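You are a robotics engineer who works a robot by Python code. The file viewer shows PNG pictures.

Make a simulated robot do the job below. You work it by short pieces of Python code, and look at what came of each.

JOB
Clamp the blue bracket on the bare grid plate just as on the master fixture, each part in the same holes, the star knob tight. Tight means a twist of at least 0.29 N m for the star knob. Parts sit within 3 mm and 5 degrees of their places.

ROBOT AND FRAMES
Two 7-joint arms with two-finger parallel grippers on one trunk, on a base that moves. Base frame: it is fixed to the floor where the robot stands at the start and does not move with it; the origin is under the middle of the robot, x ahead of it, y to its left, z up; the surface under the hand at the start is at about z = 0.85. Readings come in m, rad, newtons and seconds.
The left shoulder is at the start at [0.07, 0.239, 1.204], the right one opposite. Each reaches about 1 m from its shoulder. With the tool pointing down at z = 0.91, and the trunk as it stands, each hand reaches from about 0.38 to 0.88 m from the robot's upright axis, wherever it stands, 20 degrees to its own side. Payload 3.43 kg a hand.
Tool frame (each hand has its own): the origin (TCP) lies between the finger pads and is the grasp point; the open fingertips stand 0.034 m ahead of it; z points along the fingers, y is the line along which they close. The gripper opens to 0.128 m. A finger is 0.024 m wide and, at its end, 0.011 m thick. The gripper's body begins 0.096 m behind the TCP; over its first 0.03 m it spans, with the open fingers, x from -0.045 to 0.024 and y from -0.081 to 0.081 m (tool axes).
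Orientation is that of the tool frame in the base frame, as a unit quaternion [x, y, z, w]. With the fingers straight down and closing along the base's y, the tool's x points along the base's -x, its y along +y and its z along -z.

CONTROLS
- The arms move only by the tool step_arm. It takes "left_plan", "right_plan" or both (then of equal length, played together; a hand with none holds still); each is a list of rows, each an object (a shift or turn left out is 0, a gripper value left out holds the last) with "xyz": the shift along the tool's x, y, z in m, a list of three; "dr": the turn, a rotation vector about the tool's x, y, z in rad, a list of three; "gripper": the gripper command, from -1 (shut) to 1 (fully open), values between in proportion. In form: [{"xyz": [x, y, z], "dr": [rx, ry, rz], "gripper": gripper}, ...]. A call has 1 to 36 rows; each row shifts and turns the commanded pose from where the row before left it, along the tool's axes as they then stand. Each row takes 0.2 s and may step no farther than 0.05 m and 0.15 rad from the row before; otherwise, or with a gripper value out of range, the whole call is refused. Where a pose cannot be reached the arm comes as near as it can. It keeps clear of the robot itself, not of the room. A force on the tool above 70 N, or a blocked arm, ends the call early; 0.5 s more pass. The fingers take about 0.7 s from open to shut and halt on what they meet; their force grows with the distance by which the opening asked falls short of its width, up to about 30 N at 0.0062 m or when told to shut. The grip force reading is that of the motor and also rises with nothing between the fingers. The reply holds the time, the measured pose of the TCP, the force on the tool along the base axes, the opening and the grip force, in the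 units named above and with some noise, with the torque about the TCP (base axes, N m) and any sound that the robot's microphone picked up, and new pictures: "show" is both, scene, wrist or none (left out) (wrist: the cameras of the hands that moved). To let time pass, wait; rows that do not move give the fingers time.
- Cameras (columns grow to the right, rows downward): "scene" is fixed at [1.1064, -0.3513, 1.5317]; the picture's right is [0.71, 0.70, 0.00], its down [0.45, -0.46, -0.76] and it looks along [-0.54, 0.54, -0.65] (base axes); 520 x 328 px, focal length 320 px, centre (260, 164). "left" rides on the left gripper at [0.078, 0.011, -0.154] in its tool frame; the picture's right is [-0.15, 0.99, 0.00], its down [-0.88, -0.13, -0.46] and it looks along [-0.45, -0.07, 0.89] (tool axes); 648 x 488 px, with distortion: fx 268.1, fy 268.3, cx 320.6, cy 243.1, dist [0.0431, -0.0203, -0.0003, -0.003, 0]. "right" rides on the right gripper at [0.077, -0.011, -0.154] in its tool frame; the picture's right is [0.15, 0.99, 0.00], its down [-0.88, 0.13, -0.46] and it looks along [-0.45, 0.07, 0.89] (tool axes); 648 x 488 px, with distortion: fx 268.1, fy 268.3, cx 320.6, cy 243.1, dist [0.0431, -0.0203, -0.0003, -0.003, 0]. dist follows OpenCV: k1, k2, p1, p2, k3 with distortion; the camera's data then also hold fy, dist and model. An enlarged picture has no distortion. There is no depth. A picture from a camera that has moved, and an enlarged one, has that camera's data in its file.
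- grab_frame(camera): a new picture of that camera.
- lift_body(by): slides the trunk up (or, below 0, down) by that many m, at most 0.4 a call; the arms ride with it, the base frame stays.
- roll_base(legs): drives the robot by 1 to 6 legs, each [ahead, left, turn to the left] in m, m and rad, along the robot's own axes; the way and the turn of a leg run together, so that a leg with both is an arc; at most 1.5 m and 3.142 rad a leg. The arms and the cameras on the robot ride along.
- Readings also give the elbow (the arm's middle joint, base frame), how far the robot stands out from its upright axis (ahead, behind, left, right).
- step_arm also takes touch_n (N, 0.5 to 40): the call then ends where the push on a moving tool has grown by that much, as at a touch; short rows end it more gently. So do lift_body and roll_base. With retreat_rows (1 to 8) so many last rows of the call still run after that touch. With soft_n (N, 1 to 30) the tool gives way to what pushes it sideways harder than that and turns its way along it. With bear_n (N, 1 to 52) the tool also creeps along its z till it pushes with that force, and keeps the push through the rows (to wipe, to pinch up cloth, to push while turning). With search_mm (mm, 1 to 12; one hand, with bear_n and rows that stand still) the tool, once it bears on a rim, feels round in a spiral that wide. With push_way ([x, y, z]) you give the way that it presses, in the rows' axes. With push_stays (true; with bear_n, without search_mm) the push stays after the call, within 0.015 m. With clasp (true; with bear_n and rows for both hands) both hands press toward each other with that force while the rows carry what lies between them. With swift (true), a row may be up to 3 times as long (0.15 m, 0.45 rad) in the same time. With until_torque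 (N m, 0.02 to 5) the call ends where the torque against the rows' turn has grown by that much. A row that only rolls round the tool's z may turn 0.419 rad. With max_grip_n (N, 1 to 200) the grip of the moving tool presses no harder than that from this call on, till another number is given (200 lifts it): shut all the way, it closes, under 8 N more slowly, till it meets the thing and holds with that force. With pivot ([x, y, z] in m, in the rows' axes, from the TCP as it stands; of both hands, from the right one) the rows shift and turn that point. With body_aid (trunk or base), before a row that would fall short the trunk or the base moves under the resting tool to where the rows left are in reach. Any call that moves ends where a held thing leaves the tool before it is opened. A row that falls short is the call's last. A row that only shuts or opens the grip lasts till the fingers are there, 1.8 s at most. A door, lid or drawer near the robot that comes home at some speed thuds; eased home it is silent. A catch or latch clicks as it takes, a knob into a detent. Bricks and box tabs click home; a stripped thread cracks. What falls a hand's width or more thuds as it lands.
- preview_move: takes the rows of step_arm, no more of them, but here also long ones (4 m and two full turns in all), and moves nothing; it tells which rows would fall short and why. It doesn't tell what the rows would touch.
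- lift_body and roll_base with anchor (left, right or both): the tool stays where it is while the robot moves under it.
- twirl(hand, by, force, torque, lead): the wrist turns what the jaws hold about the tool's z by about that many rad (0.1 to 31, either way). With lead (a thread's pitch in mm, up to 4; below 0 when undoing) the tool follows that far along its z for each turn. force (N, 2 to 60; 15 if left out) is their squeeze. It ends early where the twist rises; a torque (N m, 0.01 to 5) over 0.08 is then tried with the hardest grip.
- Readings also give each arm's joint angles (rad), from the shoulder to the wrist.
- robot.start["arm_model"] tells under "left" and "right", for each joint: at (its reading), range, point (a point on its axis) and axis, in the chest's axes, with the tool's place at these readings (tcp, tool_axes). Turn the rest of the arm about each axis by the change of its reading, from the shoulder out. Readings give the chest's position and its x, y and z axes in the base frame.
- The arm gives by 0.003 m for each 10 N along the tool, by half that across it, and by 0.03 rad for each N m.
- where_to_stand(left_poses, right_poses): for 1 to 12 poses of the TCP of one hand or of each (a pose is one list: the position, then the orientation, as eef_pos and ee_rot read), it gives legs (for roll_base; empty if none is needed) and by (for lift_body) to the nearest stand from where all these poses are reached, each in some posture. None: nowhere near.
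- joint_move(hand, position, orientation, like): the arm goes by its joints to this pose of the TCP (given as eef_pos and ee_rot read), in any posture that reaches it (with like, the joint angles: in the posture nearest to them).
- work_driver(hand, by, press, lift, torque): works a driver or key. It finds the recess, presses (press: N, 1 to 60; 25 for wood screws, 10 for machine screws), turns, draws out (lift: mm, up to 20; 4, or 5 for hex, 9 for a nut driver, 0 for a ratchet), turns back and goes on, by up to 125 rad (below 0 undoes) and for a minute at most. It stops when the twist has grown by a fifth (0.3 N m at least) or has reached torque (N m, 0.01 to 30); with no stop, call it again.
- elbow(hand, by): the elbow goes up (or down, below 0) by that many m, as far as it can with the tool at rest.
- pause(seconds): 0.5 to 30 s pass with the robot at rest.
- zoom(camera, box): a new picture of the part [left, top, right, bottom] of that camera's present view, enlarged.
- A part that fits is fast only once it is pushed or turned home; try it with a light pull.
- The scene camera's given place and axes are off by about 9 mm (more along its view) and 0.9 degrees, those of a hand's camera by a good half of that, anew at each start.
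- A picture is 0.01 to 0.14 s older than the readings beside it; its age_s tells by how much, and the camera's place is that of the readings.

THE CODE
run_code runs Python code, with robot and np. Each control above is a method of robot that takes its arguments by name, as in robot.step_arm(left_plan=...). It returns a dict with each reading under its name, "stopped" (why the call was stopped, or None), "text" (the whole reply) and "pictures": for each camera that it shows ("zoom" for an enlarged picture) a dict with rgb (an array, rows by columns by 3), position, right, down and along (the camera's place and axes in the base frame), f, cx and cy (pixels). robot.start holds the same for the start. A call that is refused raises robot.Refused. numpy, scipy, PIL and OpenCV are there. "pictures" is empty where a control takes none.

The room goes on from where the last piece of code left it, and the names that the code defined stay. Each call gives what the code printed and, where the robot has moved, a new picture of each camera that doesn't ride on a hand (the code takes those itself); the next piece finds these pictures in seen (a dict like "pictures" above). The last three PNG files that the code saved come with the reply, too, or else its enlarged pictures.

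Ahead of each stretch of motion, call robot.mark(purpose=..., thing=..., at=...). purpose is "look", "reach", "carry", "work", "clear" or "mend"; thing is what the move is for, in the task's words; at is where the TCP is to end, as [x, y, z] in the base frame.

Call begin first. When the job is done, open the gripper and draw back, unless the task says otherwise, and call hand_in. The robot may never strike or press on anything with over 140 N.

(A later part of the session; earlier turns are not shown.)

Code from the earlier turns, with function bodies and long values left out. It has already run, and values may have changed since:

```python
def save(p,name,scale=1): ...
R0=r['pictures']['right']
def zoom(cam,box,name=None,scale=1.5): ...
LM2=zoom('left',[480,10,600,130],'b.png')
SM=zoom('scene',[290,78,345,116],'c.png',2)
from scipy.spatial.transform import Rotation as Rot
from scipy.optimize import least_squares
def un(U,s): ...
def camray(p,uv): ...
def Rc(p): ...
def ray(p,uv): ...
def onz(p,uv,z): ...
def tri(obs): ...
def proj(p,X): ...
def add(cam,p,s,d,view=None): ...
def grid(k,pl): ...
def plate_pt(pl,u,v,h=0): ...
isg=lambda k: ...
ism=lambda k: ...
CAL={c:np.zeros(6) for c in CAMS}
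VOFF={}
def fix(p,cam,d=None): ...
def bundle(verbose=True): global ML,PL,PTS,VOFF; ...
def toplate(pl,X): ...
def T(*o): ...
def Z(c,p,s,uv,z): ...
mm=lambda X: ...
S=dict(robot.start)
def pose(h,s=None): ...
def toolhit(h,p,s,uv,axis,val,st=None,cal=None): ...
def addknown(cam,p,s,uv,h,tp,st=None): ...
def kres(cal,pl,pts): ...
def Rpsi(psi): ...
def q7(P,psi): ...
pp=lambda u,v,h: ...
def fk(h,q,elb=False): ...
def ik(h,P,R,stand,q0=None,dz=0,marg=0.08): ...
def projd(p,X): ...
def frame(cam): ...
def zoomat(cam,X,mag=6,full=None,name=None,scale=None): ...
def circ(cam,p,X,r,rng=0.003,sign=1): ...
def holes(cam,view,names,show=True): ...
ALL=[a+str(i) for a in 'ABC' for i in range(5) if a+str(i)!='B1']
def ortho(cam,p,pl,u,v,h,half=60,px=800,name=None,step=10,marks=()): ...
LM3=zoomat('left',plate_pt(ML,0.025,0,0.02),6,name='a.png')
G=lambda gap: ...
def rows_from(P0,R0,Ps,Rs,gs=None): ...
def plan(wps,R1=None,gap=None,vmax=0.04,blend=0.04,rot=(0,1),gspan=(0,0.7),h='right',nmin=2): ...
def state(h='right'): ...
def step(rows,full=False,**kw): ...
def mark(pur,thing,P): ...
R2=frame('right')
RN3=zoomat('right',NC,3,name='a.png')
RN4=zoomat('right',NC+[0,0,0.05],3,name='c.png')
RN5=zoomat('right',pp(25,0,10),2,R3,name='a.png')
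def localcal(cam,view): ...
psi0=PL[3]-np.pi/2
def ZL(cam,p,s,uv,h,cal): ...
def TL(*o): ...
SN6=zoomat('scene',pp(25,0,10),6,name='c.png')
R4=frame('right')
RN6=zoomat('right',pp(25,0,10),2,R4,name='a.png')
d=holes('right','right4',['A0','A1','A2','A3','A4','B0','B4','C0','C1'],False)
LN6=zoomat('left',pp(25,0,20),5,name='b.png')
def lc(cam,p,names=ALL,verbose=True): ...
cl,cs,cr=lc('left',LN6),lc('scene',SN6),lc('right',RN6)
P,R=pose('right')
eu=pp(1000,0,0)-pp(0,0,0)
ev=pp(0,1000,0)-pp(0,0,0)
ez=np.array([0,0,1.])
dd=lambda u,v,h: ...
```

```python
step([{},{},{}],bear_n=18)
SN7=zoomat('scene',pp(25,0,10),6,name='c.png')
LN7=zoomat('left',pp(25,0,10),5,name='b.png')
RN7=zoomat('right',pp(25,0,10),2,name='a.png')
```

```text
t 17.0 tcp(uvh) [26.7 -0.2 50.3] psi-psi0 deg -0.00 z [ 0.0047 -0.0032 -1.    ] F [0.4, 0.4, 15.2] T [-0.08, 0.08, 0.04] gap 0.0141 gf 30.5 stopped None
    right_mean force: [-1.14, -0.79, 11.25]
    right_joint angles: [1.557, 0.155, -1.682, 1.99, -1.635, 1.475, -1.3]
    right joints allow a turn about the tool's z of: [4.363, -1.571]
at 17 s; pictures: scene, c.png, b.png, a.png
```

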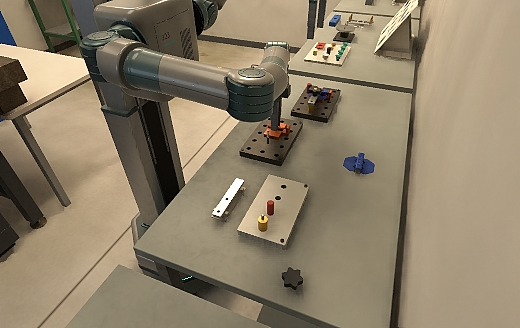

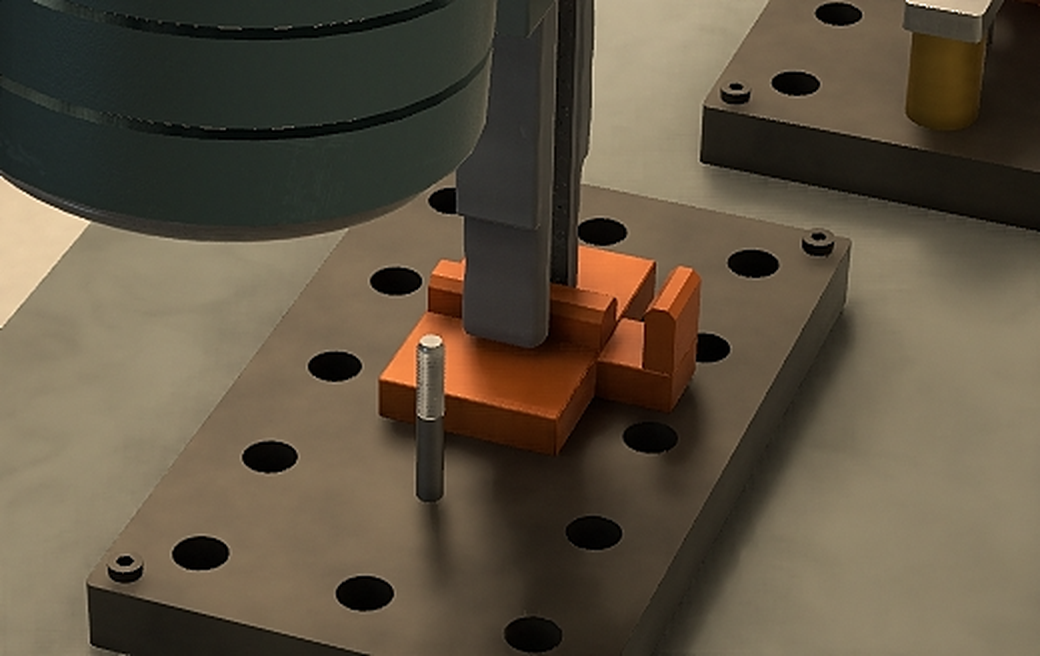

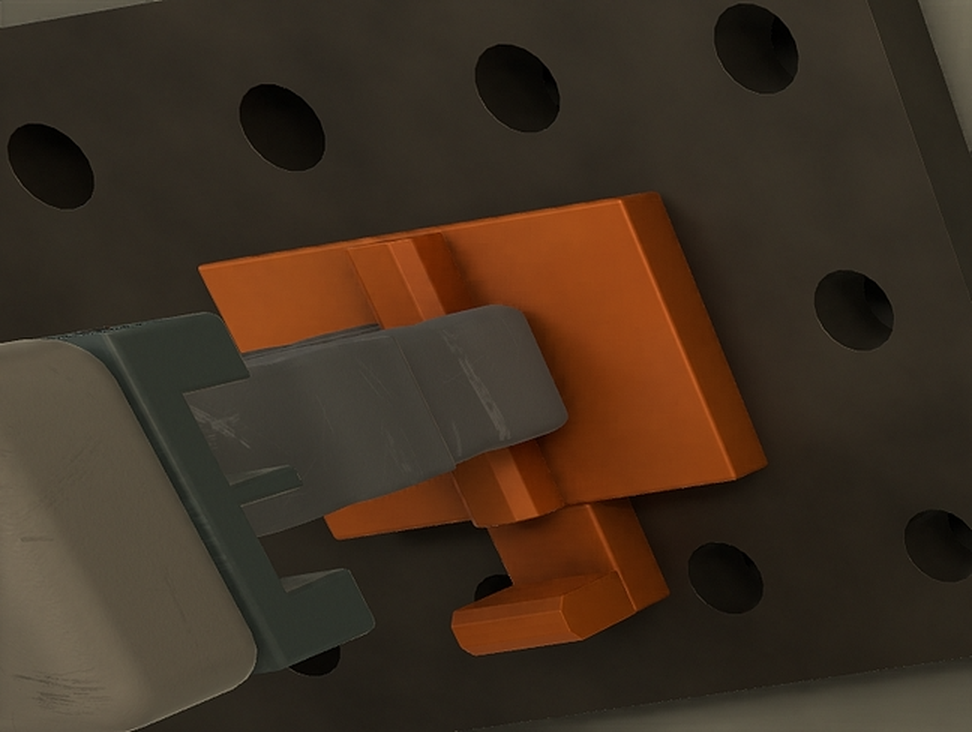

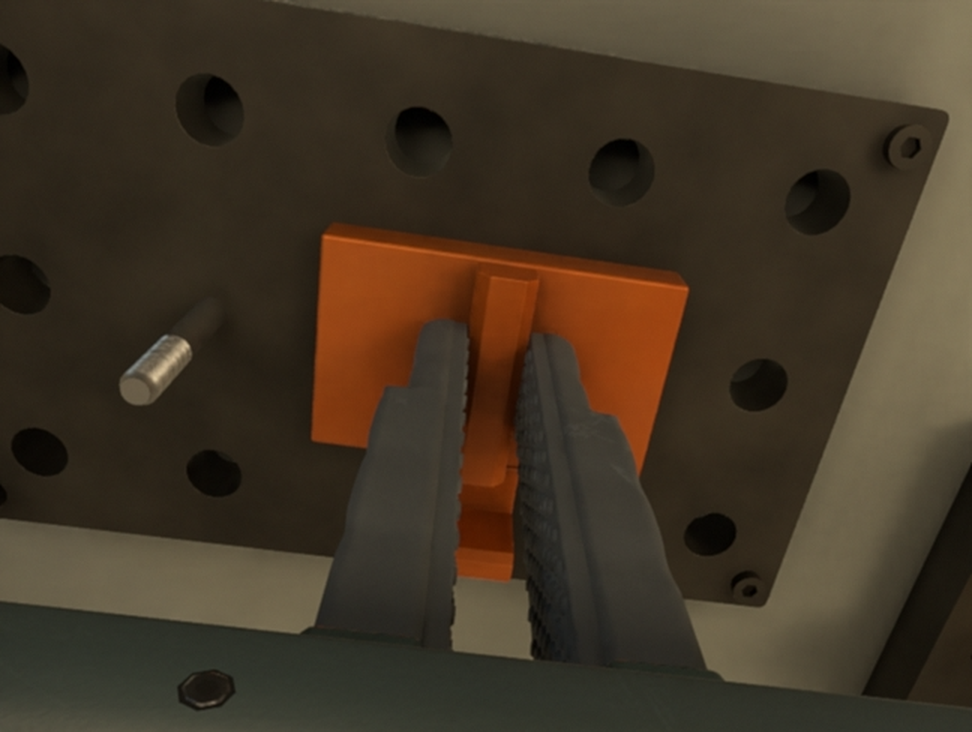

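```python
cl,cr=lc('left',LN7),lc('right',RN7); cs=CAL['scene']
print('n4',TL(('right',RN7,1.5,(321,235),cr),('left',LN7,1.5,(197,266),cl),('scene',SN7,2,(379,378),cs)))
print('n3',TL(('right',RN7,1.5,(311,441),cr),('left',LN7,1.5,(337,541),cl),('scene',SN7,2,(557,418),cs)))
print('n1',TL(('right',RN7,1.5,(689,289),cr),('left',LN7,1.5,(619,197),cl)))
print('n2',TL(('left',LN7,1.5,(735,480),cl),('scene',SN7,2,(656,261),cs)))
cl0=CAL['left']+VOFF['left0']; cl1=CAL['left']+VOFF['left1']
print('master n4',TL(('left',LM2,1.5,(277,440),cl0),('left',LM3,1.5,(204,236),cl1)))
print('master n2',TL(('left',LM2,1.5,(735,453),cl0),('left',LM3,1.5,(739,467),cl1)))
print('master n3',TL(('scene',SM,2,(612,388),cs),('left',LM3,1.5,(257,535),cl1)))
print(mm(toplate(PL,ML[:3])))
for X in [pp(-280,120,0),pp(-230,120,0)]:
    p=zoomat('scene',X,6,name='a.png'); c=circ('scene',p,X,0.008); print(mm(toplate(PL,c[1])),c[2:])
```

```text
left ['A2', 'A3', 'B4', 'C3'] [ 0.0002 -0.0003 -0.0001  0.0011 -0.0004  0.0007]
right ['A1', 'A4', 'B4', 'C1'] [-0.0019  0.0004 -0.0004 -0.     -0.0005  0.0025]
n4 (array([-19.7, -27.8,  13.8]), [0.2, 0.2, 0.1])
n3 (array([-19.7,  27.8,  13.8]), [0.2, 0.3, 0.2])
n1 (array([ 69.9, -27.8,  14.3]), [0.3, 0.3])
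n2 (array([69.5, 27.8, 13.9]), [0.2, 0.2])
master n4 (array([289.8,  52.6,  13. ]), [0.0, 0.0])
master n2 (array([379.7, 107.9,  13.6]), [0.0, 0.0])
master n3 (array([289.8, 107.9,  13.7]), [0.0, 0.0])
[309.7  80.1   0. ]
[-281.5  120.4    0. ] (np.float64(0.008467868789247022), 0.8888888888888888)
[-231.7  120.4    0. ] (np.float64(0.008470265209335043), 0.8888888888888888)
at 17 s; pictures: a.png
```

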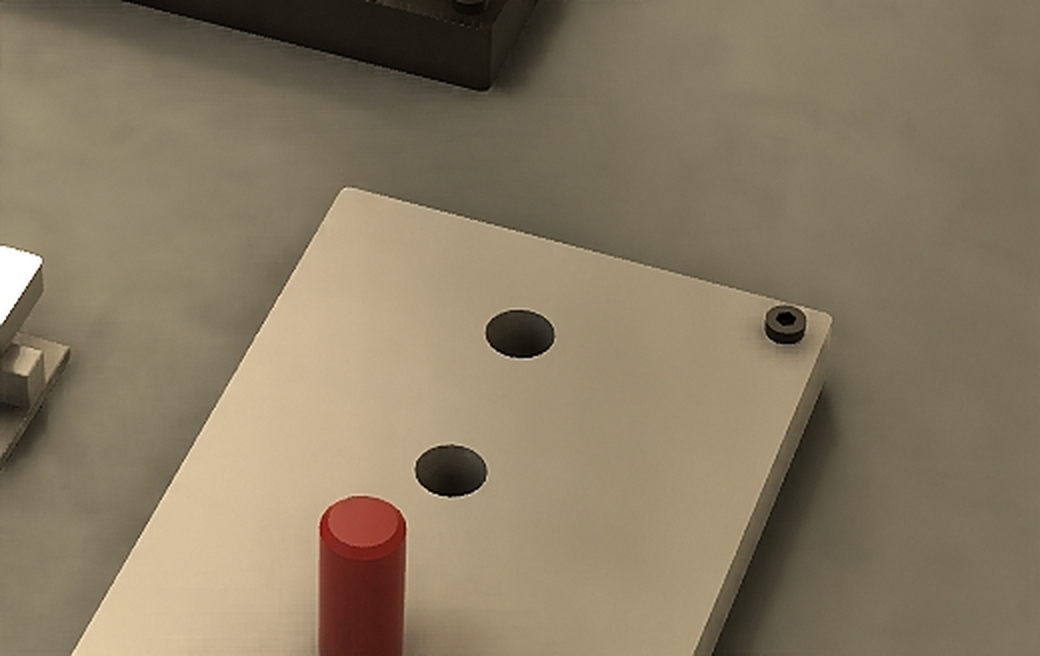

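```python
P0,Rr0=pose('right',robot.start)
def orth(R): U,_,Vt=np.linalg.svd(R); return U@Vt
MR=Rr0.T@orth(Rc(R0)); MP=Rr0.T@(R0['position']-P0)
def tcp_from(p):
    R=orth(Rc(p))@MR.T; return p['position']-R@MP,R
for p in (R2,RN3,RN4,RN5,RN6,RN7):
    P,R=tcp_from(p); print(mm(toplate(PL,P)),R[:,2])
for p in (RN5,RN6,RN7):
    c=lc('right',p); q=fix(p,'right',c); q0=fix(p,'right'); P,R=tcp_from(p); X=P+R@[0,0,0.05]
    X2=q['position']+Rc(q)@(Rc(q0).T@(X-q0['position'])); print('visual tip',mm(toplate(PL,X2)),'read',mm(toplate(PL,X)))
mark('clear','orange nest block',pp(25,0,110))
step([{'gripper':G(0.04)}])
tgt=pp(-340,120,90)
mark('reach','red pin',pp(-340,120,46))
rows=plan([pp(26,0,118),pp(-340,120,125),tgt],Rpsi(psi0),blend=0.035)
step(rows)
R5=frame('right'); RR5=zoomat('right',pp(-340,120,20),2.5,R5,name='a.png')
```

```text
[-256.6  118.6   88.9] [-0.004   0.0016 -1.    ]
[-255.   119.3   48.7] [ 0.0027 -0.0007 -1.    ]
[-253.8  119.9   97.8] [ 0.0034 -0.001  -1.    ]
[24.   0.1 77.7] [ 0.0028 -0.0026 -1.    ]
[24.1 -0.6 64.9] [ 0.0038  0.0005 -1.    ]
[27.1 -0.8 50.6] [ 0.0047 -0.0015 -1.    ]
right ['A1', 'A3', 'A4', 'B0', 'B4', 'C0'] [-0.0002  0.0004  0.0001 -0.0004 -0.      0.0008]
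visual tip [23.7  0.7 27.9] read [23.8  0.2 27.8]
right ['A1', 'A4', 'B4', 'C0', 'C4'] [ 0.0002  0.0001  0.0003  0.0005  0.001  -0.0001]
visual tip [24.5 -0.3 14.6] read [24.  -0.4 14.9]
right ['A1', 'A4', 'B4', 'C1'] [-0.0019  0.0004 -0.0004 -0.     -0.0005  0.0025]
visual tip [25.  -0.1  1.2] read [26.9 -0.6  0.6]
t 18.4 tcp(uvh) [26.5 -0.4 50.8] psi-psi0 deg -0.12 z [ 0.0031 -0.0055 -1.    ] F [-0.2, 0.3, 1.1] T [0.02, -0.06, -0.03] gap 0.0402 gf 0.0 stopped None
    right_mean force: [0.02, 0.01, -0.55]
    right_joint angles: [1.559, 0.155, -1.681, 1.993, -1.632, 1.478, -1.299]
    right joints allow a turn about the tool's z of: [4.363, -1.571]
t 22.3 tcp(uvh) [-343.7  122.    81.3] psi-psi0 deg -0.00 z [ 0.  0. -1.] F [0.0, 0.8, 0.3] T [0.0, 0.01, 0.02] gap 0.0402 gf 0.1 stopped None
    right_joint angles: [1.599, 0.948, -1.642, 1.92, -1.574, 1.518, -2.168]
    right joints allow a turn about the tool's z of: [5.061, -0.698]
at 22 s; pictures: scene, a.png
```

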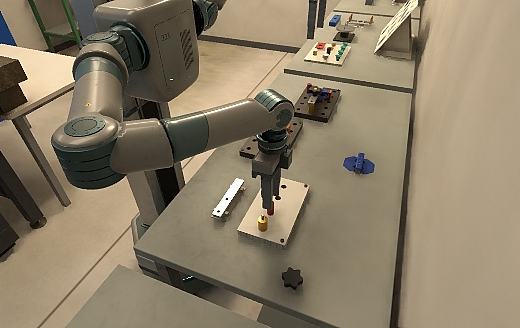

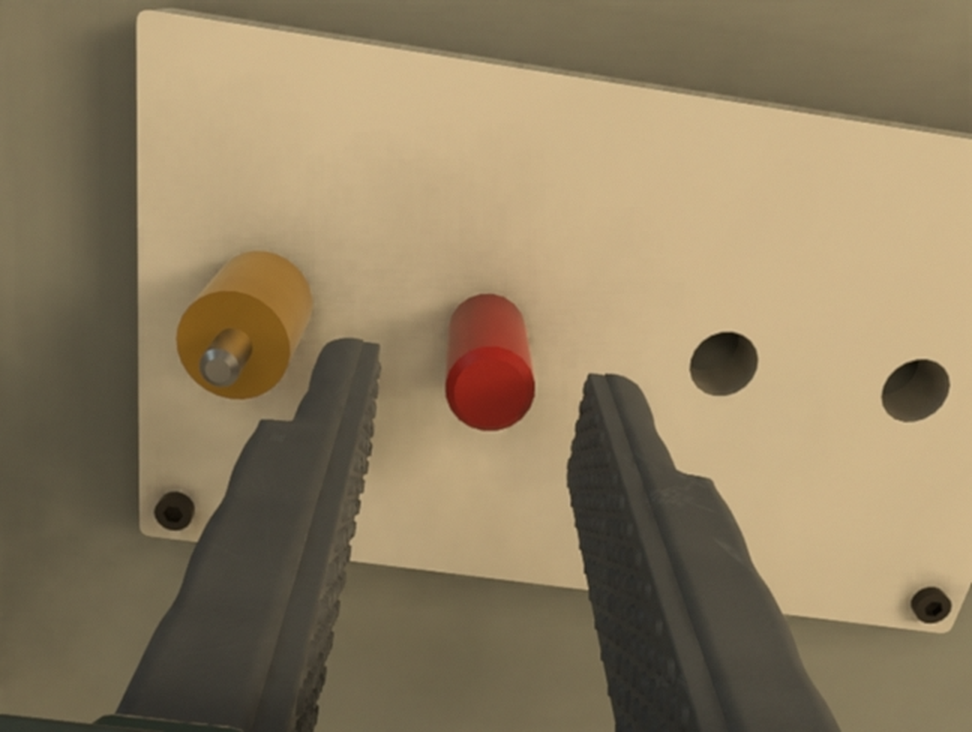

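```python
P,R=tcp_from(RR5); print(mm(toplate(PL,P)),R[:,2]); print(S['chest position'],S['chest axes'],S['robot x, y, heading'])
for X in [pp(-280,120,-2),pp(-230,120,-2)]:
    c=circ('right',RR5,X,0.0085); print(mm(toplate(PL,c[1])),c[2:])
c=circ('right',RR5,pp(-340,120,38),0.01,0.002,0); print(mm(toplate(PL,c[1])),c[2:])
print(mm(toplate(PL,Z('right',RR5,1.5,(490,393),PL[2]+0.04))),mm(toplate(PL,Z('right',RR5,1.5,(217,371),PL[2]+0.048))))
for uv in [(379,345),(589,374)]:
    o,d=ray(fix(RR5,'right'),un(uv,1.5)); o=R.T@(o-P); d=R.T@d; print(mm(o+d*(0.034-o[2])/d[2]))
print(len(rows),np.sum([r['xyz'] for r in rows],0))
print(robot.preview_move(right_plan=[{'xyz':[0,0,0.001]}]))
```

```text
[-342.   120.9   82.4] [ 0.0014 -0.0003 -1.    ]
[0.0873, 0.1417, 1.2027] [[0.9277, 0.3733, -0.0034], [-0.3733, 0.9277, 0.0], [0.0032, 0.0013, 1.0]] [0.085, 0.143, 0.386]
[-279.4  119.2   -2. ] (np.float64(0.008320221852241665), 1.0)
[-229.4  119.1   -2. ] (np.float64(0.00830280619740991), 0.9444444444444444)
[-339.3  119.1   38. ] (np.float64(0.009429773477813295), 0.9583333333333334)
[-339.2  119.3   40. ] [-394.3  119.5   48. ]
[ 11.5 -20.9  34. ]
[11.6 21.  34. ]
14 [-0.1208 -0.3668 -0.038 ]
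{'stopped': None, 'text': 'every row is in reach', 'every row is in reach': '', 'pictures': {}}
at 22 s; pictures: scene
```

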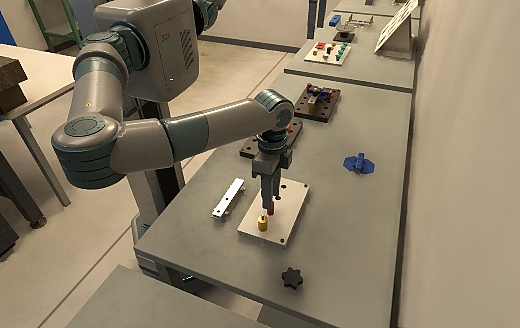

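```python
P,R=pose('right'); RP0=Rpsi(psi0)
step(rows_from(P,RP0,[P+dd(2.7*min(1,h/10),-1.9*min(1,h/10),-h) for h in (5,14,24,32,36)],[RP0]*5))
step([{'gripper':-1}])
RR6=zoomat('right',pp(-340,120,20),2.5,name='a.png')
def intool(p,X):
    P,R=tcp_from(p); return R.T@(X-P)
P,R=tcp_from(RR6); print(mm(toplate(PL,P)))
c=circ('right',RR6,pp(-280,120,-2),0.0083); print(mm(toplate(PL,c[1])),c[2:]); print('pin base in tool',mm(intool(RR6,c[1]+dd(-60,0,0))))
```

```text
t 23.7 tcp(uvh) [-338.3  119.1   43. ] psi-psi0 deg -0.00 z [ 0.  0. -1.] F [0.0, -0.5, -0.1] T [-0.01, -0.03, -0.01] gap 0.0402 gf 0.2 stopped None
    right_joint angles: [1.538, 0.941, -1.66, 1.923, -1.632, 1.468, -2.154]
    right joints allow a turn about the tool's z of: [5.061, -0.698]
t 24.3 tcp(uvh) [-338.7  118.9   43.1] psi-psi0 deg -0.00 z [ 0.0051  0.0051 -1.    ] F [-0.8, -0.1, 0.3] T [0.0, -0.01, -0.02] gap 0.0181 gf 29.9 stopped None
    right_mean force: [0.4, -0.13, 0.19]
    right_joint angles: [1.536, 0.944, -1.658, 1.93, -1.637, 1.461, -2.152]
    right joints allow a turn about the tool's z of: [5.061, -0.698]
[-338.8  119.2   46. ]
[-279.8  120.5   -2. ] (np.float64(0.008353176758912916), 1.0)
pin base in tool [-0.9 -1.1 48. ]
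at 24 s; pictures: scene, a.png
```

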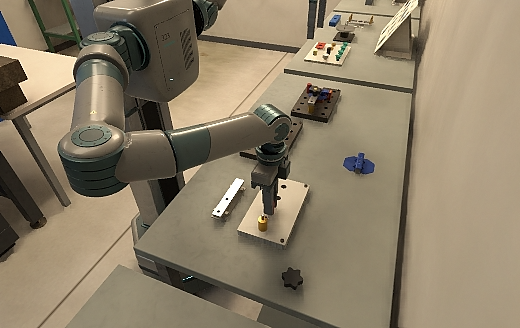

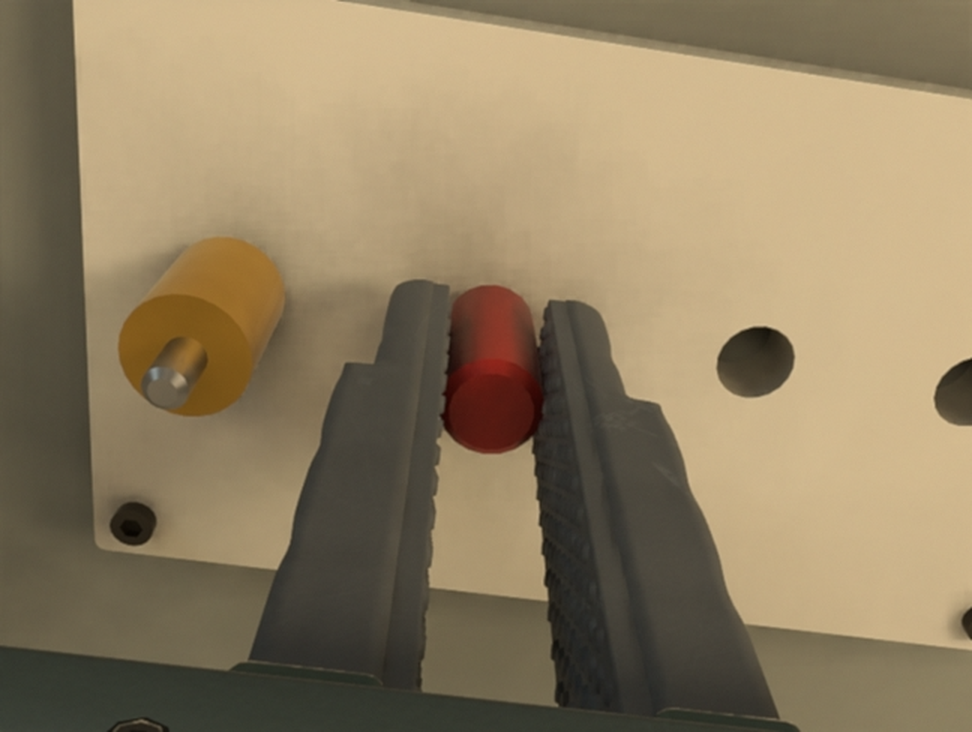

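```python
def setpose(P,R):
    S['right_eef_pos']=[float(x) for x in P]; S['right_ee_rot']=[float(x) for x in Rot.from_matrix(R).as_quat()]
def lcf(cam,names=ALL,verbose=True):
    full=frame(cam); ob=[]
    for k in names:
        p=zoomat(cam,grid(k,PL),5,full)
        if p is None: continue
        best=None
        c=circ(cam,p,grid(k,PL),0.008,0.004)
        if c and c[3]>0.8 and abs(c[2]-0.008)<0.0003 and np.linalg.norm(c[1]-grid(k,PL))<0.004:
            r=camray(p,c[0]); ob.append((k,r/np.linalg.norm(r)))
    def res(d):
        q=fix(full,cam,CAL[cam]+d); out=[]
        for k,r in ob:
            c=(grid(k,PL)-q['position'])@Rc(q); n=np.linalg.norm(c); out+=list((c/n-r)*n/0.00005)
        return np.r_[out,d[:3]/0.0015,d[3:]/0.002]
    s=least_squares(res,np.zeros(6),x_scale=0.001,loss='soft_l1')
    if verbose: print(cam,[k for k,_ in ob],s.x,'max res mm',np.abs(s.fun[:-6]).max()*0.05 if ob else None)
    return CAL[cam]+s.x,full
def vistcp(p,c):
    q=fix(p,'right',c); q0=fix(p,'right'); P,R=tcp_from(p); M=Rc(q)@Rc(q0).T
    return q['position']+M@(P-q0['position']),M@R
setpose(pp(-339.3,119.3,45),RP0)
mark('carry','red pin',pp(50,-50,47))
rows=plan([pp(-339.3,119.3,138),pp(50.3,-50.5,142),pp(50.3,-50.5,76)],RP0,blend=0.045)
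rows=[dict(xyz=[0,0,-0.005])]+rows; rows[1]['xyz'][2]+=0.005
print(len(rows),robot.preview_move(right_plan=rows)['text'])
step(rows)
FREE=['A0','A1','A2','A4','B0','B4','C0','C1','C2','C3','C4']
cr,R6=lcf('right',FREE); cl,L6=lcf('left',FREE)
Pv,Rv=vistcp(R6,cr); print('visual tcp',mm(toplate(PL,Pv)),Rv[:,2],'tip',mm(toplate(PL,Pv+Rv@[0,0,0.063])))
RR7=zoomat('right',pp(50,-50,30),2.5,R6,name='a.png')
LR7=zoomat('left',pp(50,-50,15),6,L6,name='b.png')
SR7=zoomat('scene',pp(50,-50,15),6,name='c.png')
```

```text
17 every row is in reach
t 29.0 tcp(uvh) [ 51.4 -51.5  78.6] psi-psi0 deg 0.47 z [ 0.  0. -1.] F [0.1, 0.3, -0.7] T [0.04, 0.02, 0.01] gap 0.0181 gf 30.2 stopped None
    right_joint angles: [1.625, 0.065, -1.663, 2.068, -1.571, 1.466, -1.148]
    right joints allow a turn about the tool's z of: [4.189, -1.745]
right ['A0', 'A1', 'A4', 'B0', 'C0', 'C1'] [-0.0002 -0.0003 -0.0013  0.0007  0.0002  0.0027] max res mm 0.02409481384851815
left ['A4', 'B4', 'C0', 'C1', 'C3', 'C4'] [ 0.0007 -0.0004 -0.      0.0006 -0.0012  0.0007] max res mm 0.035476370542211685
visual tcp [ 51.4 -51.2  79.5] [ 0.0004  0.0014 -1.    ] tip [ 51.5 -51.2  16.5]
at 29 s; pictures: scene, a.png, b.png, c.png
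```

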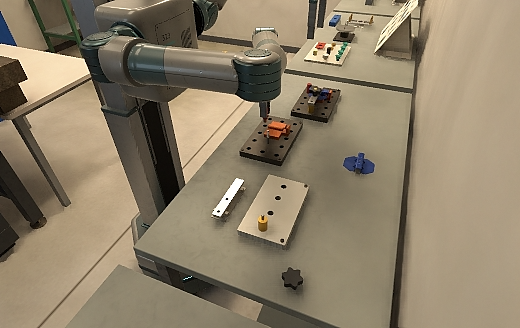

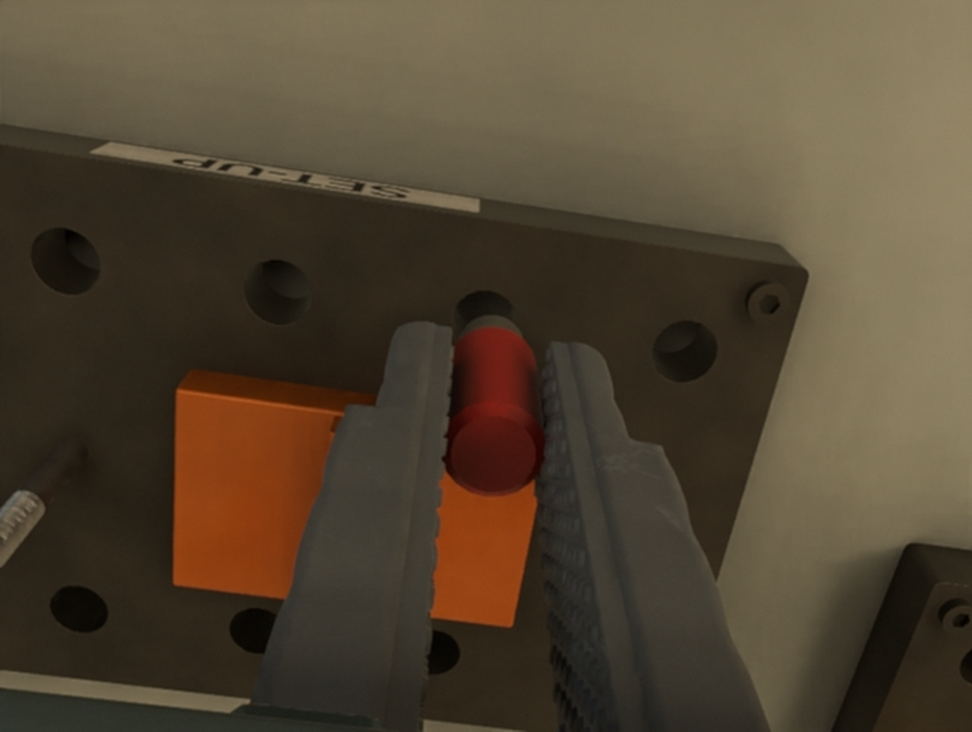

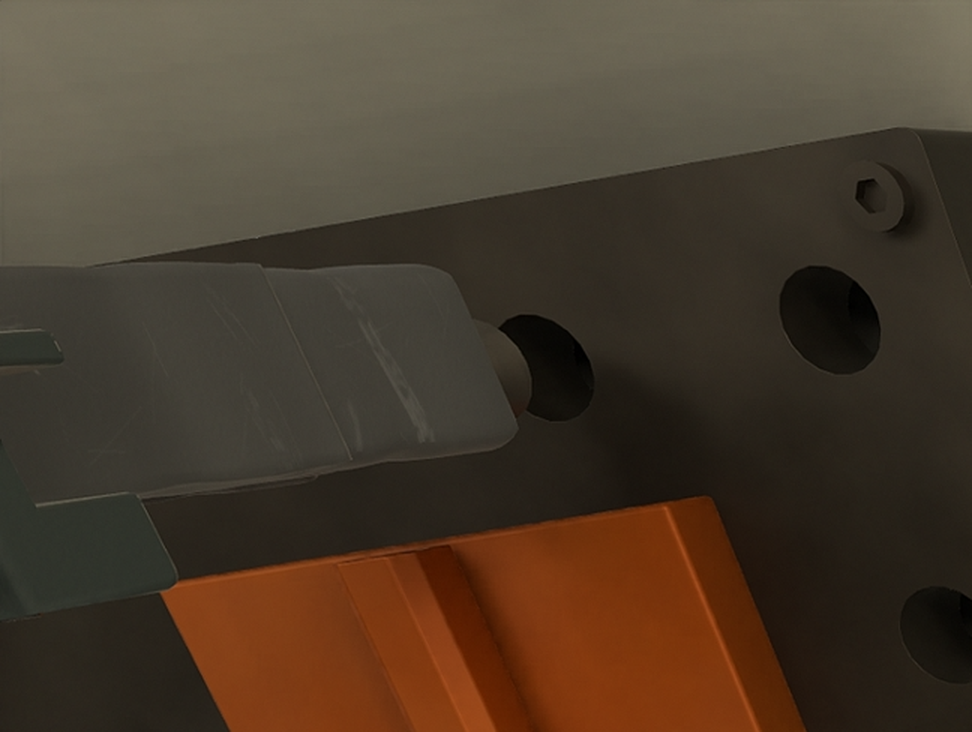

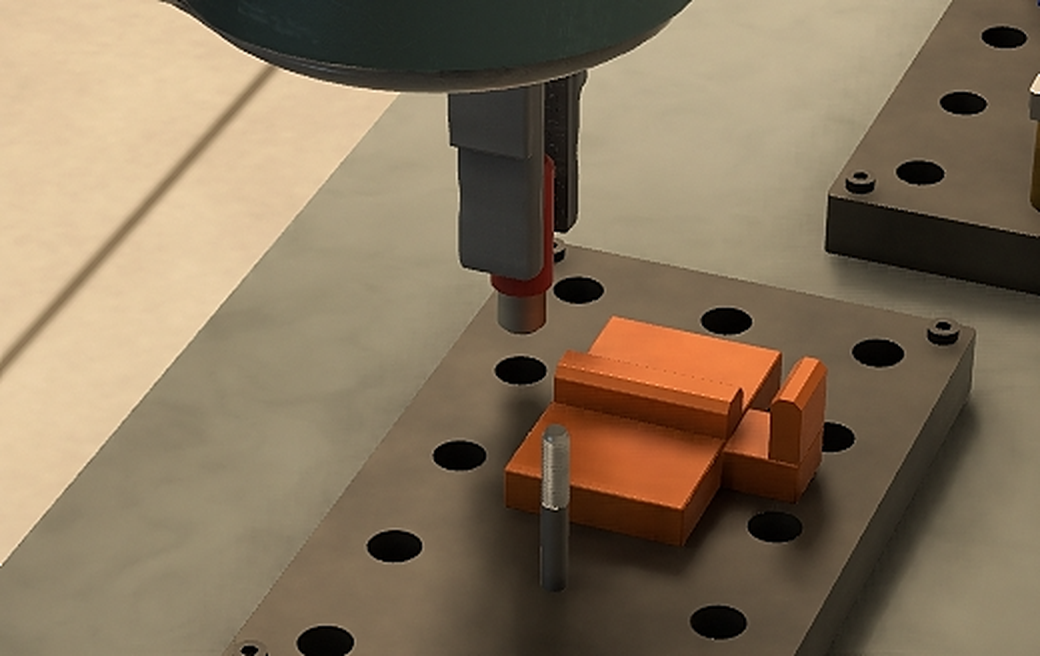

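```python
cs=lc('scene',SR7,FREE)
print(ZL('right',RR7,1.5,(494,451),74.5,cr))
for h in (15,16,17,18): print(ZL('scene',SR7,2,(521.7,319),h,cs))
P=Pv
step(rows_from(P,RP0,[P+dd(-0.8,0.5,-h) for h in (5,10,14,17,20,24,28,32,35,37)],[RP0]*10),touch_n=12)
cr,R7=lcf('right',FREE); Pv,Rv=vistcp(R7,cr); print('visual tcp',mm(toplate(PL,Pv)),Rv[:,2],'tip',mm(toplate(PL,Pv+Rv@[0,0,0.063])))
RR8=zoomat('right',pp(50,-50,20),2.5,R7,name='a.png')
SR8=zoomat('scene',pp(50,-50,15),6,name='c.png')
```

```text
scene ['A2'] [ 0.     -0.     -0.      0.      0.0001  0.    ]
[ 51.6 -51.3  74.5]
[ 55.4 -51.7  15. ]
[ 53.9 -51.1  16. ]
[ 52.4 -50.5  17. ]
[ 51.  -49.9  18. ]
t 31.7 tcp(uvh) [ 50.2 -50.4  45.4] psi-psi0 deg 0.47 z [-0.0024  0.0016 -1.    ] F [-1.0, 0.0, 0.0] T [0.03, 0.05, 0.02] gap 0.0181 gf 29.6 stopped stopped in row 10 (right hand): the force on the tool changed by as much as was asked; the commanded pose now lies on the row's line, as far along as the tool got
    right_joint angles: [1.576, 0.068, -1.71, 2.063, -1.635, 1.443, -1.15]
    right joints allow a turn about the tool's z of: [4.189, -1.745]
    stopped in row 10 (right hand): the force on the tool changed by as much as was asked; the commanded pose now lies on the row's line, as far along as the tool got
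right ['A0', 'A1', 'A4', 'B0'] [-0.0006  0.0006 -0.      0.0006  0.0002  0.0002] max res mm 0.015030433343501745
visual tcp [ 49.2 -50.4  47.9] [-0.0006  0.0035 -1.    ] tip [ 49.5 -50.4 -15.1]
at 32 s; pictures: scene, a.png, c.png
```

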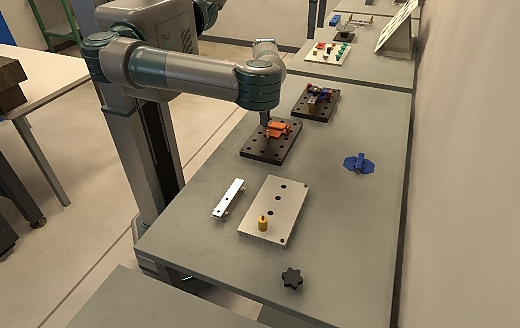

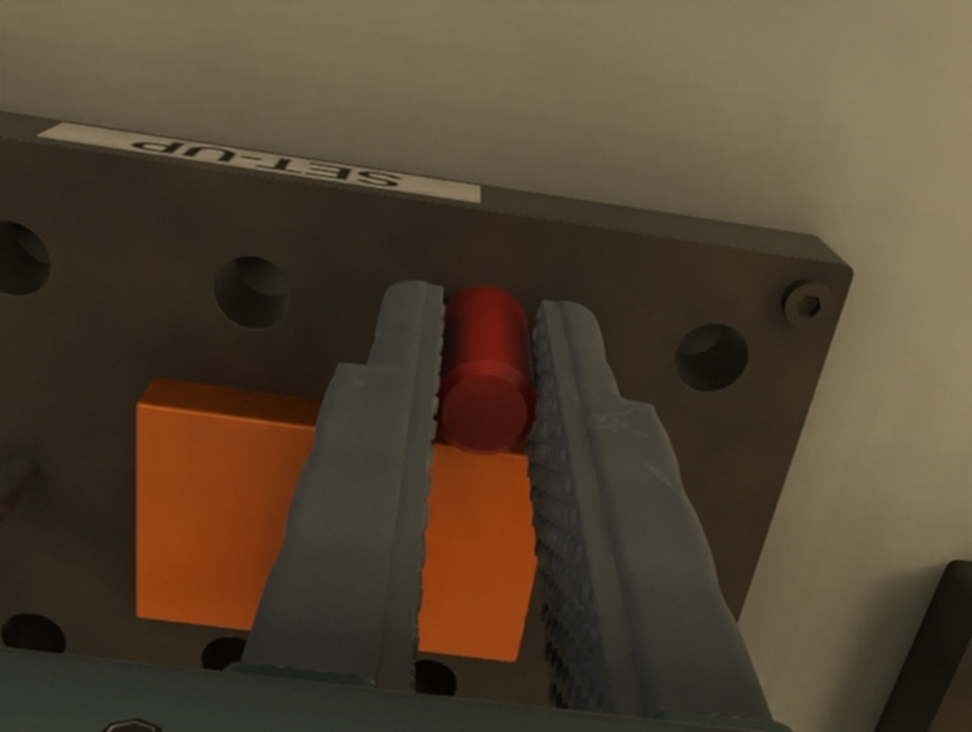

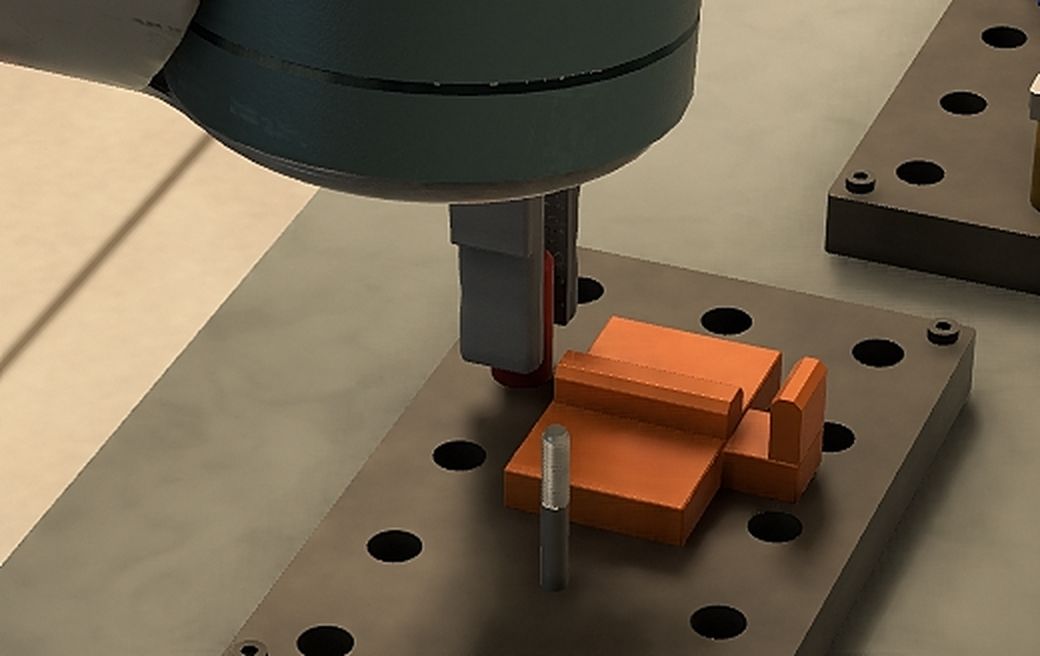

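```python
mark('clear','red pin',pp(50,-50,110))
step([{'gripper':G(0.042)}])
setpose(pp(49.8,-50.4,47),RP0)
mark('reach','yellow post',pp(-395,120,44))
step(plan([pp(49.8,-50.4,122),pp(-395,120,128),pp(-395,120,92)],RP0,blend=0.035))
R8=frame('right'); RY=zoomat('right',pp(-370,120,20),2.5,R8,name='a.png')
def trayoff(full,us):
    out=[]
    for u in us:
        X=pp(u,120,-2); p=zoomat('right',X,5,full)
        if p is None: continue
        c=circ('right',p,X,0.0083)
        if c and c[3]>0.8: out.append(toplate(PL,c[1])-toplate(PL,X)); print(u,mm(out[-1]),c[2:])
    return np.mean(out,0)
o=trayoff(R8,[-340,-280,-230]); P,R=tcp_from(R8); print('tcp',mm(toplate(PL,P)-o),R[:,2])
LR9=zoomat('left',pp(25,-10,15),5,name='b.png')
```

```text
t 32.5 tcp(uvh) [ 48.3 -49.8  47.3] psi-psi0 deg 0.47 z [-0.0024  0.0016 -1.    ] F [-0.3, 0.4, -0.3] T [0.0, 0.02, 0.03] gap 0.0424 gf 0.0 stopped None
    right_mean force: [-0.36, 1.03, -0.25]
    right_joint angles: [1.576, 0.07, -1.71, 2.066, -1.635, 1.445, -1.148]
    right joints allow a turn about the tool's z of: [4.189, -1.745]
t 36.8 tcp(uvh) [-393.2  121.1   88.9] psi-psi0 deg 0.47 z [-0.0024  0.0016 -1.    ] F [-0.6, 0.8, 0.0] T [-0.01, 0.01, -0.03] gap 0.0424 gf 0.1 stopped None
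    right_joint angles: [1.621, 1.038, -1.642, 1.89, -1.557, 1.532, -2.299]
    right joints allow a turn about the tool's z of: [5.236, -0.698]
-340 [ 0.7 -0.2  0. ] (np.float64(0.00843803553363701), 1.0)
-280 [ 0.6 -0.3  0. ] (np.float64(0.00843450853661488), 1.0)
-230 [ 0.5 -0.3  0. ] (np.float64(0.008433465684235744), 1.0)
tcp [-394.4  120.3   90.4] [-0.0014  0.0026 -1.    ]
at 37 s; pictures: scene, a.png, b.png
```

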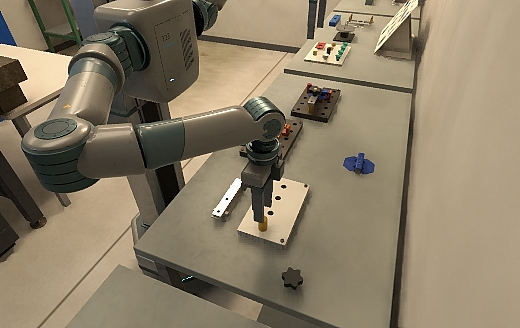

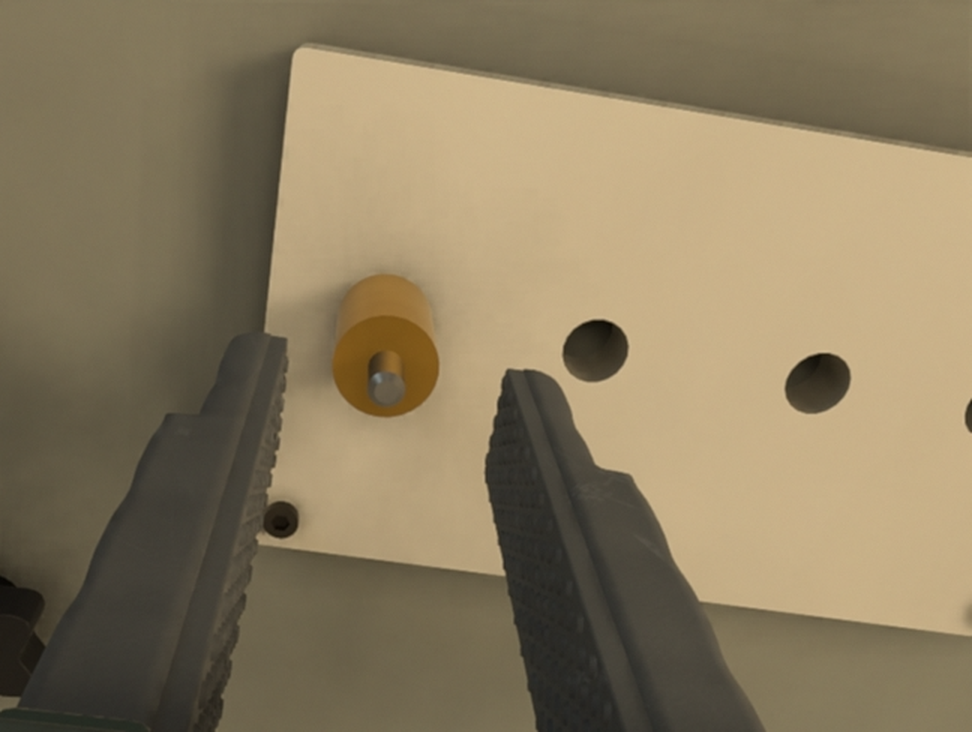

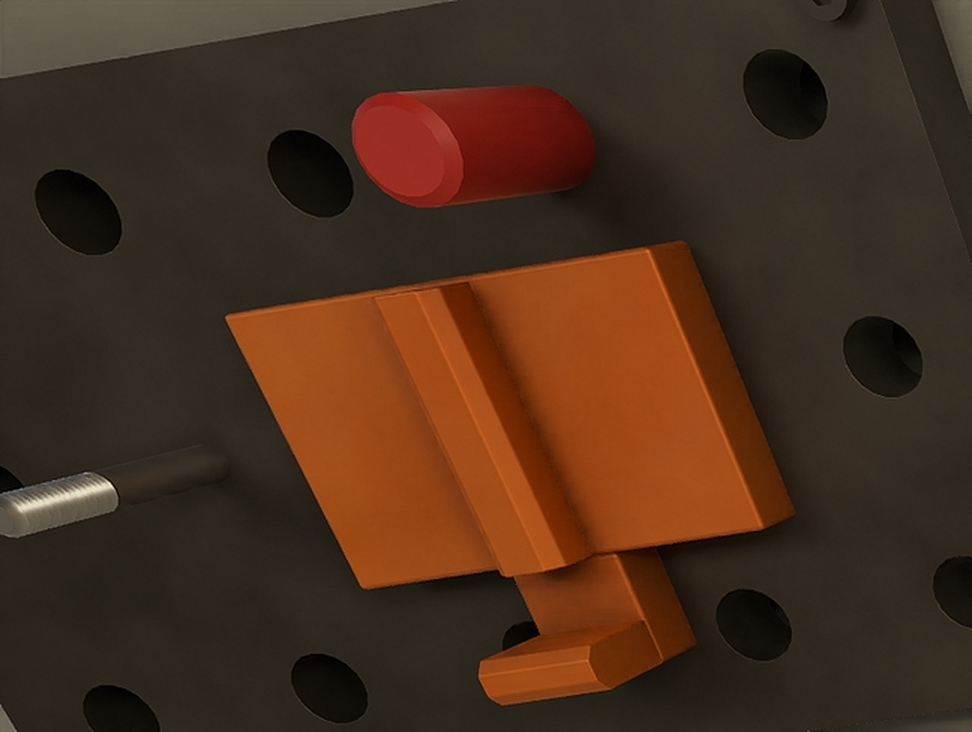

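```python
P=pp(-394.4,120.3,90.4)
step(rows_from(P,RP0,[P+dd(-0.4,-0.3,-h) for h in (6,18,31,41,45.4)],[RP0]*5))
step([{'gripper':-1}])
assert 0.02<S['right_finger_gap']<0.026
R9=frame('right'); o=trayoff(R9,[-340,-280,-230]); P,R=tcp_from(R9); tv=toplate(PL,P)-o; print('tcp',mm(tv),R[:,2])
RY1=zoomat('right',pp(-395,120,20),2.5,R9)
setpose(pp(-394.8,120,45),RP0)
mark('carry','yellow post',pp(-100,0,47))
rows=plan([pp(-394.8,120,108),pp(-100,0,108),pp(-100,0,73)],RP0,blend=0.03)
rows=[dict(xyz=[0,0,-0.005])]+rows; rows[1]['xyz'][2]+=0.005
step(rows)
FREE=['A0','A1','A2','A4','B4','C0','C1','C2','C3','C4']
cr,R10=lcf('right',FREE)
Pv,Rv=vistcp(R10,cr); print('visual tcp',mm(toplate(PL,Pv)),Rv[:,2],'tip',mm(toplate(PL,Pv+Rv@[0,0,0.063])))
RY2=zoomat('right',pp(-100,0,30),2.5,R10,name='a.png')
SY2=zoomat('scene',pp(-100,0,15),6,name='c.png')
```

```text
t 38.3 tcp(uvh) [-394.1  121.7   43.8] psi-psi0 deg 0.47 z [-0.0024  0.0016 -1.    ] F [0.0, 0.0, -0.4] T [-0.02, -0.01, -0.04] gap 0.0424 gf 0.0 stopped None
    right_joint angles: [1.543, 1.033, -1.662, 1.881, -1.62, 1.463, -2.299]
    right joints allow a turn about the tool's z of: [5.236, -0.698]
t 38.9 tcp(uvh) [-394.8  120.8   44.5] psi-psi0 deg 0.47 z [-0.0004  0.002  -1.    ] F [0.0, 0.9, 0.6] T [0.01, 0.01, -0.01] gap 0.0234 gf 29.9 stopped None
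    right_mean force: [0.1, 0.27, -0.17]
    right_joint angles: [1.552, 1.035, -1.679, 1.881, -1.618, 1.45, -2.3]
    right joints allow a turn about the tool's z of: [5.236, -0.698]
-340 [0.6 0.4 0. ] (np.float64(0.008470758657465445), 1.0)
-280 [0.5 0.3 0. ] (np.float64(0.008444574403135306), 1.0)
-230 [0.4 0.2 0. ] (np.float64(0.00844338953317664), 1.0)
tcp [-395.2  120.4   45.2] [-0.002   0.0014 -1.    ]
t 42.6 tcp(uvh) [-98.4  -1.8  72.9] psi-psi0 deg 0.36 z [ 0.0016  0.0023 -1.    ] F [0.5, 0.6, -1.2] T [-0.01, 0.02, 0.02] gap 0.0234 gf 29.9 stopped None
    right_joint angles: [1.593, 0.468, -1.658, 2.22, -1.606, 1.494, -1.395]
    right joints allow a turn about the tool's z of: [4.363, -1.571]
right ['A0', 'A1', 'A2', 'A4', 'B4', 'C0', 'C2', 'C4'] [-0.0004 -0.0007 -0.0003  0.0003 -0.0001  0.0015] max res mm 0.07249176530013521
visual tcp [-100.2   -2.1   74.4] [ 0.0001  0.0038 -1.    ] tip [-100.    -2.    11.4]
at 43 s; pictures: scene, a.png, c.png
```

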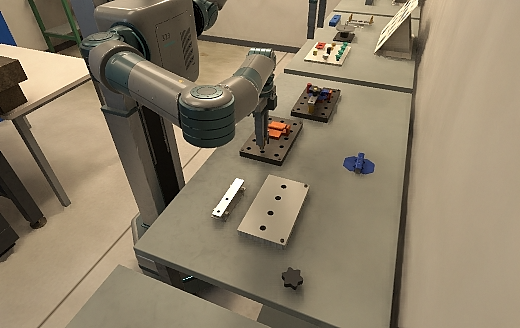

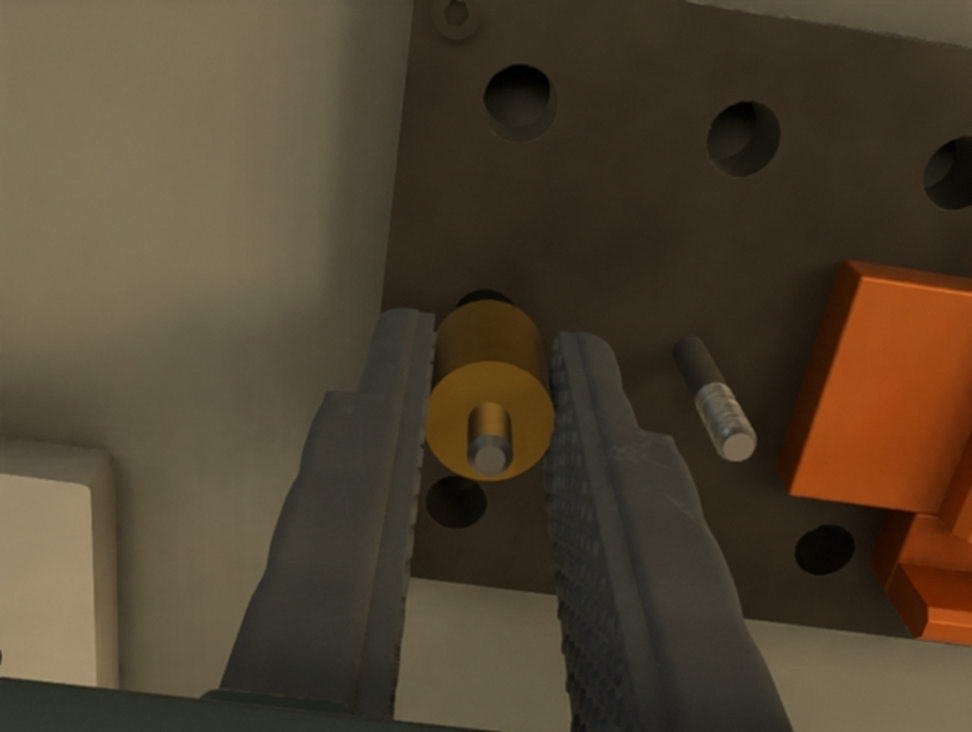

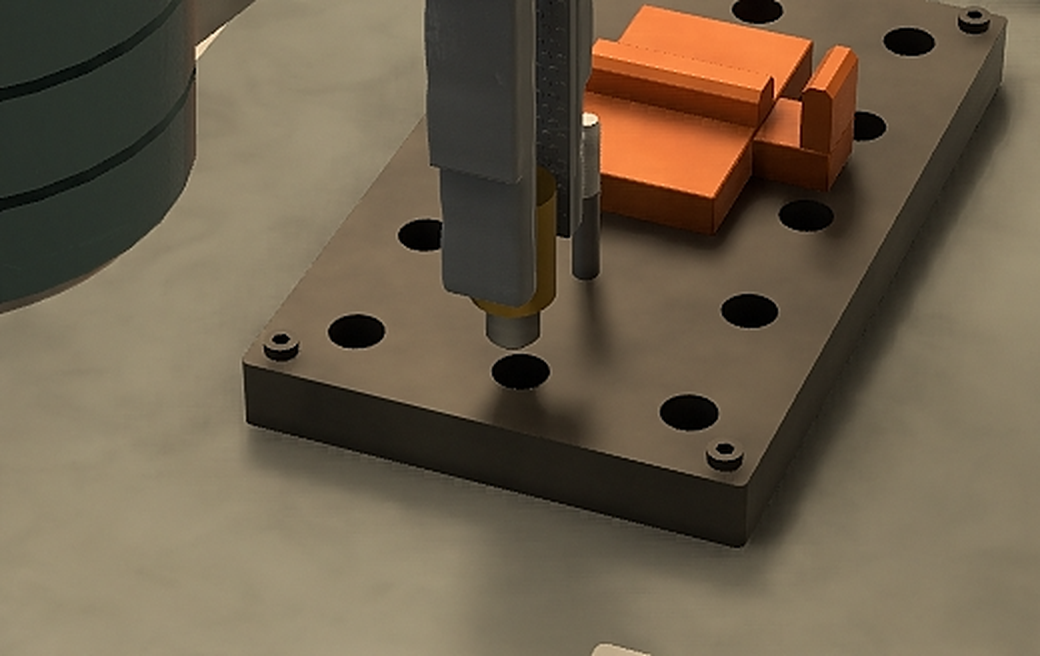

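```python
print(ZL('right',RY2,1.5,(490,460),77,cr))
print(ZL('scene',SY2,2,(521,371),0,CAL['scene']))
for h in (11,12,13): print(ZL('scene',SY2,2,(512.7,332),h,CAL['scene']))
P=Pv
step(rows_from(P,RP0,[P+dd(0.1,2.2,-h) for h in (3,6,9,12,15,19,23,27,30,32)],[RP0]*10),touch_n=12)
cr,R11=lcf('right',FREE); Pv,Rv=vistcp(R11,cr); print('visual tcp',mm(toplate(PL,Pv)),Rv[:,2],'tip',mm(toplate(PL,Pv+Rv@[0,0,0.063])))
RY3=zoomat('right',pp(-100,0,20),2.5,R11,name='a.png')
SY3=zoomat('scene',pp(-100,0,15),6,name='c.png')
```

```text
[-100.    -1.9   77. ]
[-99.8   0.1   0. ]
[-97.4  -3.3  11. ]
[-98.7  -2.8  12. ]
[-99.9  -2.3  13. ]
t 44.9 tcp(uvh) [-100.2    1.4   45.6] psi-psi0 deg 0.36 z [-0.0004  0.002  -1.    ] F [-2.3, 0.4, 8.5] T [-0.08, 0.11, -0.04] gap 0.0234 gf 30.1 stopped None
    right_joint angles: [1.546, 0.469, -1.689, 2.203, -1.669, 1.477, -1.408]
    right joints allow a turn about the tool's z of: [4.538, -1.571]
right ['A0', 'A1', 'A2', 'B4', 'C0', 'C2', 'C4'] [-0.001   0.0008  0.0002  0.0014  0.0007 -0.0008] max res mm 0.07630585677709245
visual tcp [-100.7    0.7   47.1] [-0.001   0.0037 -1.    ] tip [-100.5    0.7  -15.9]
at 45 s; pictures: scene, a.png, c.png
```

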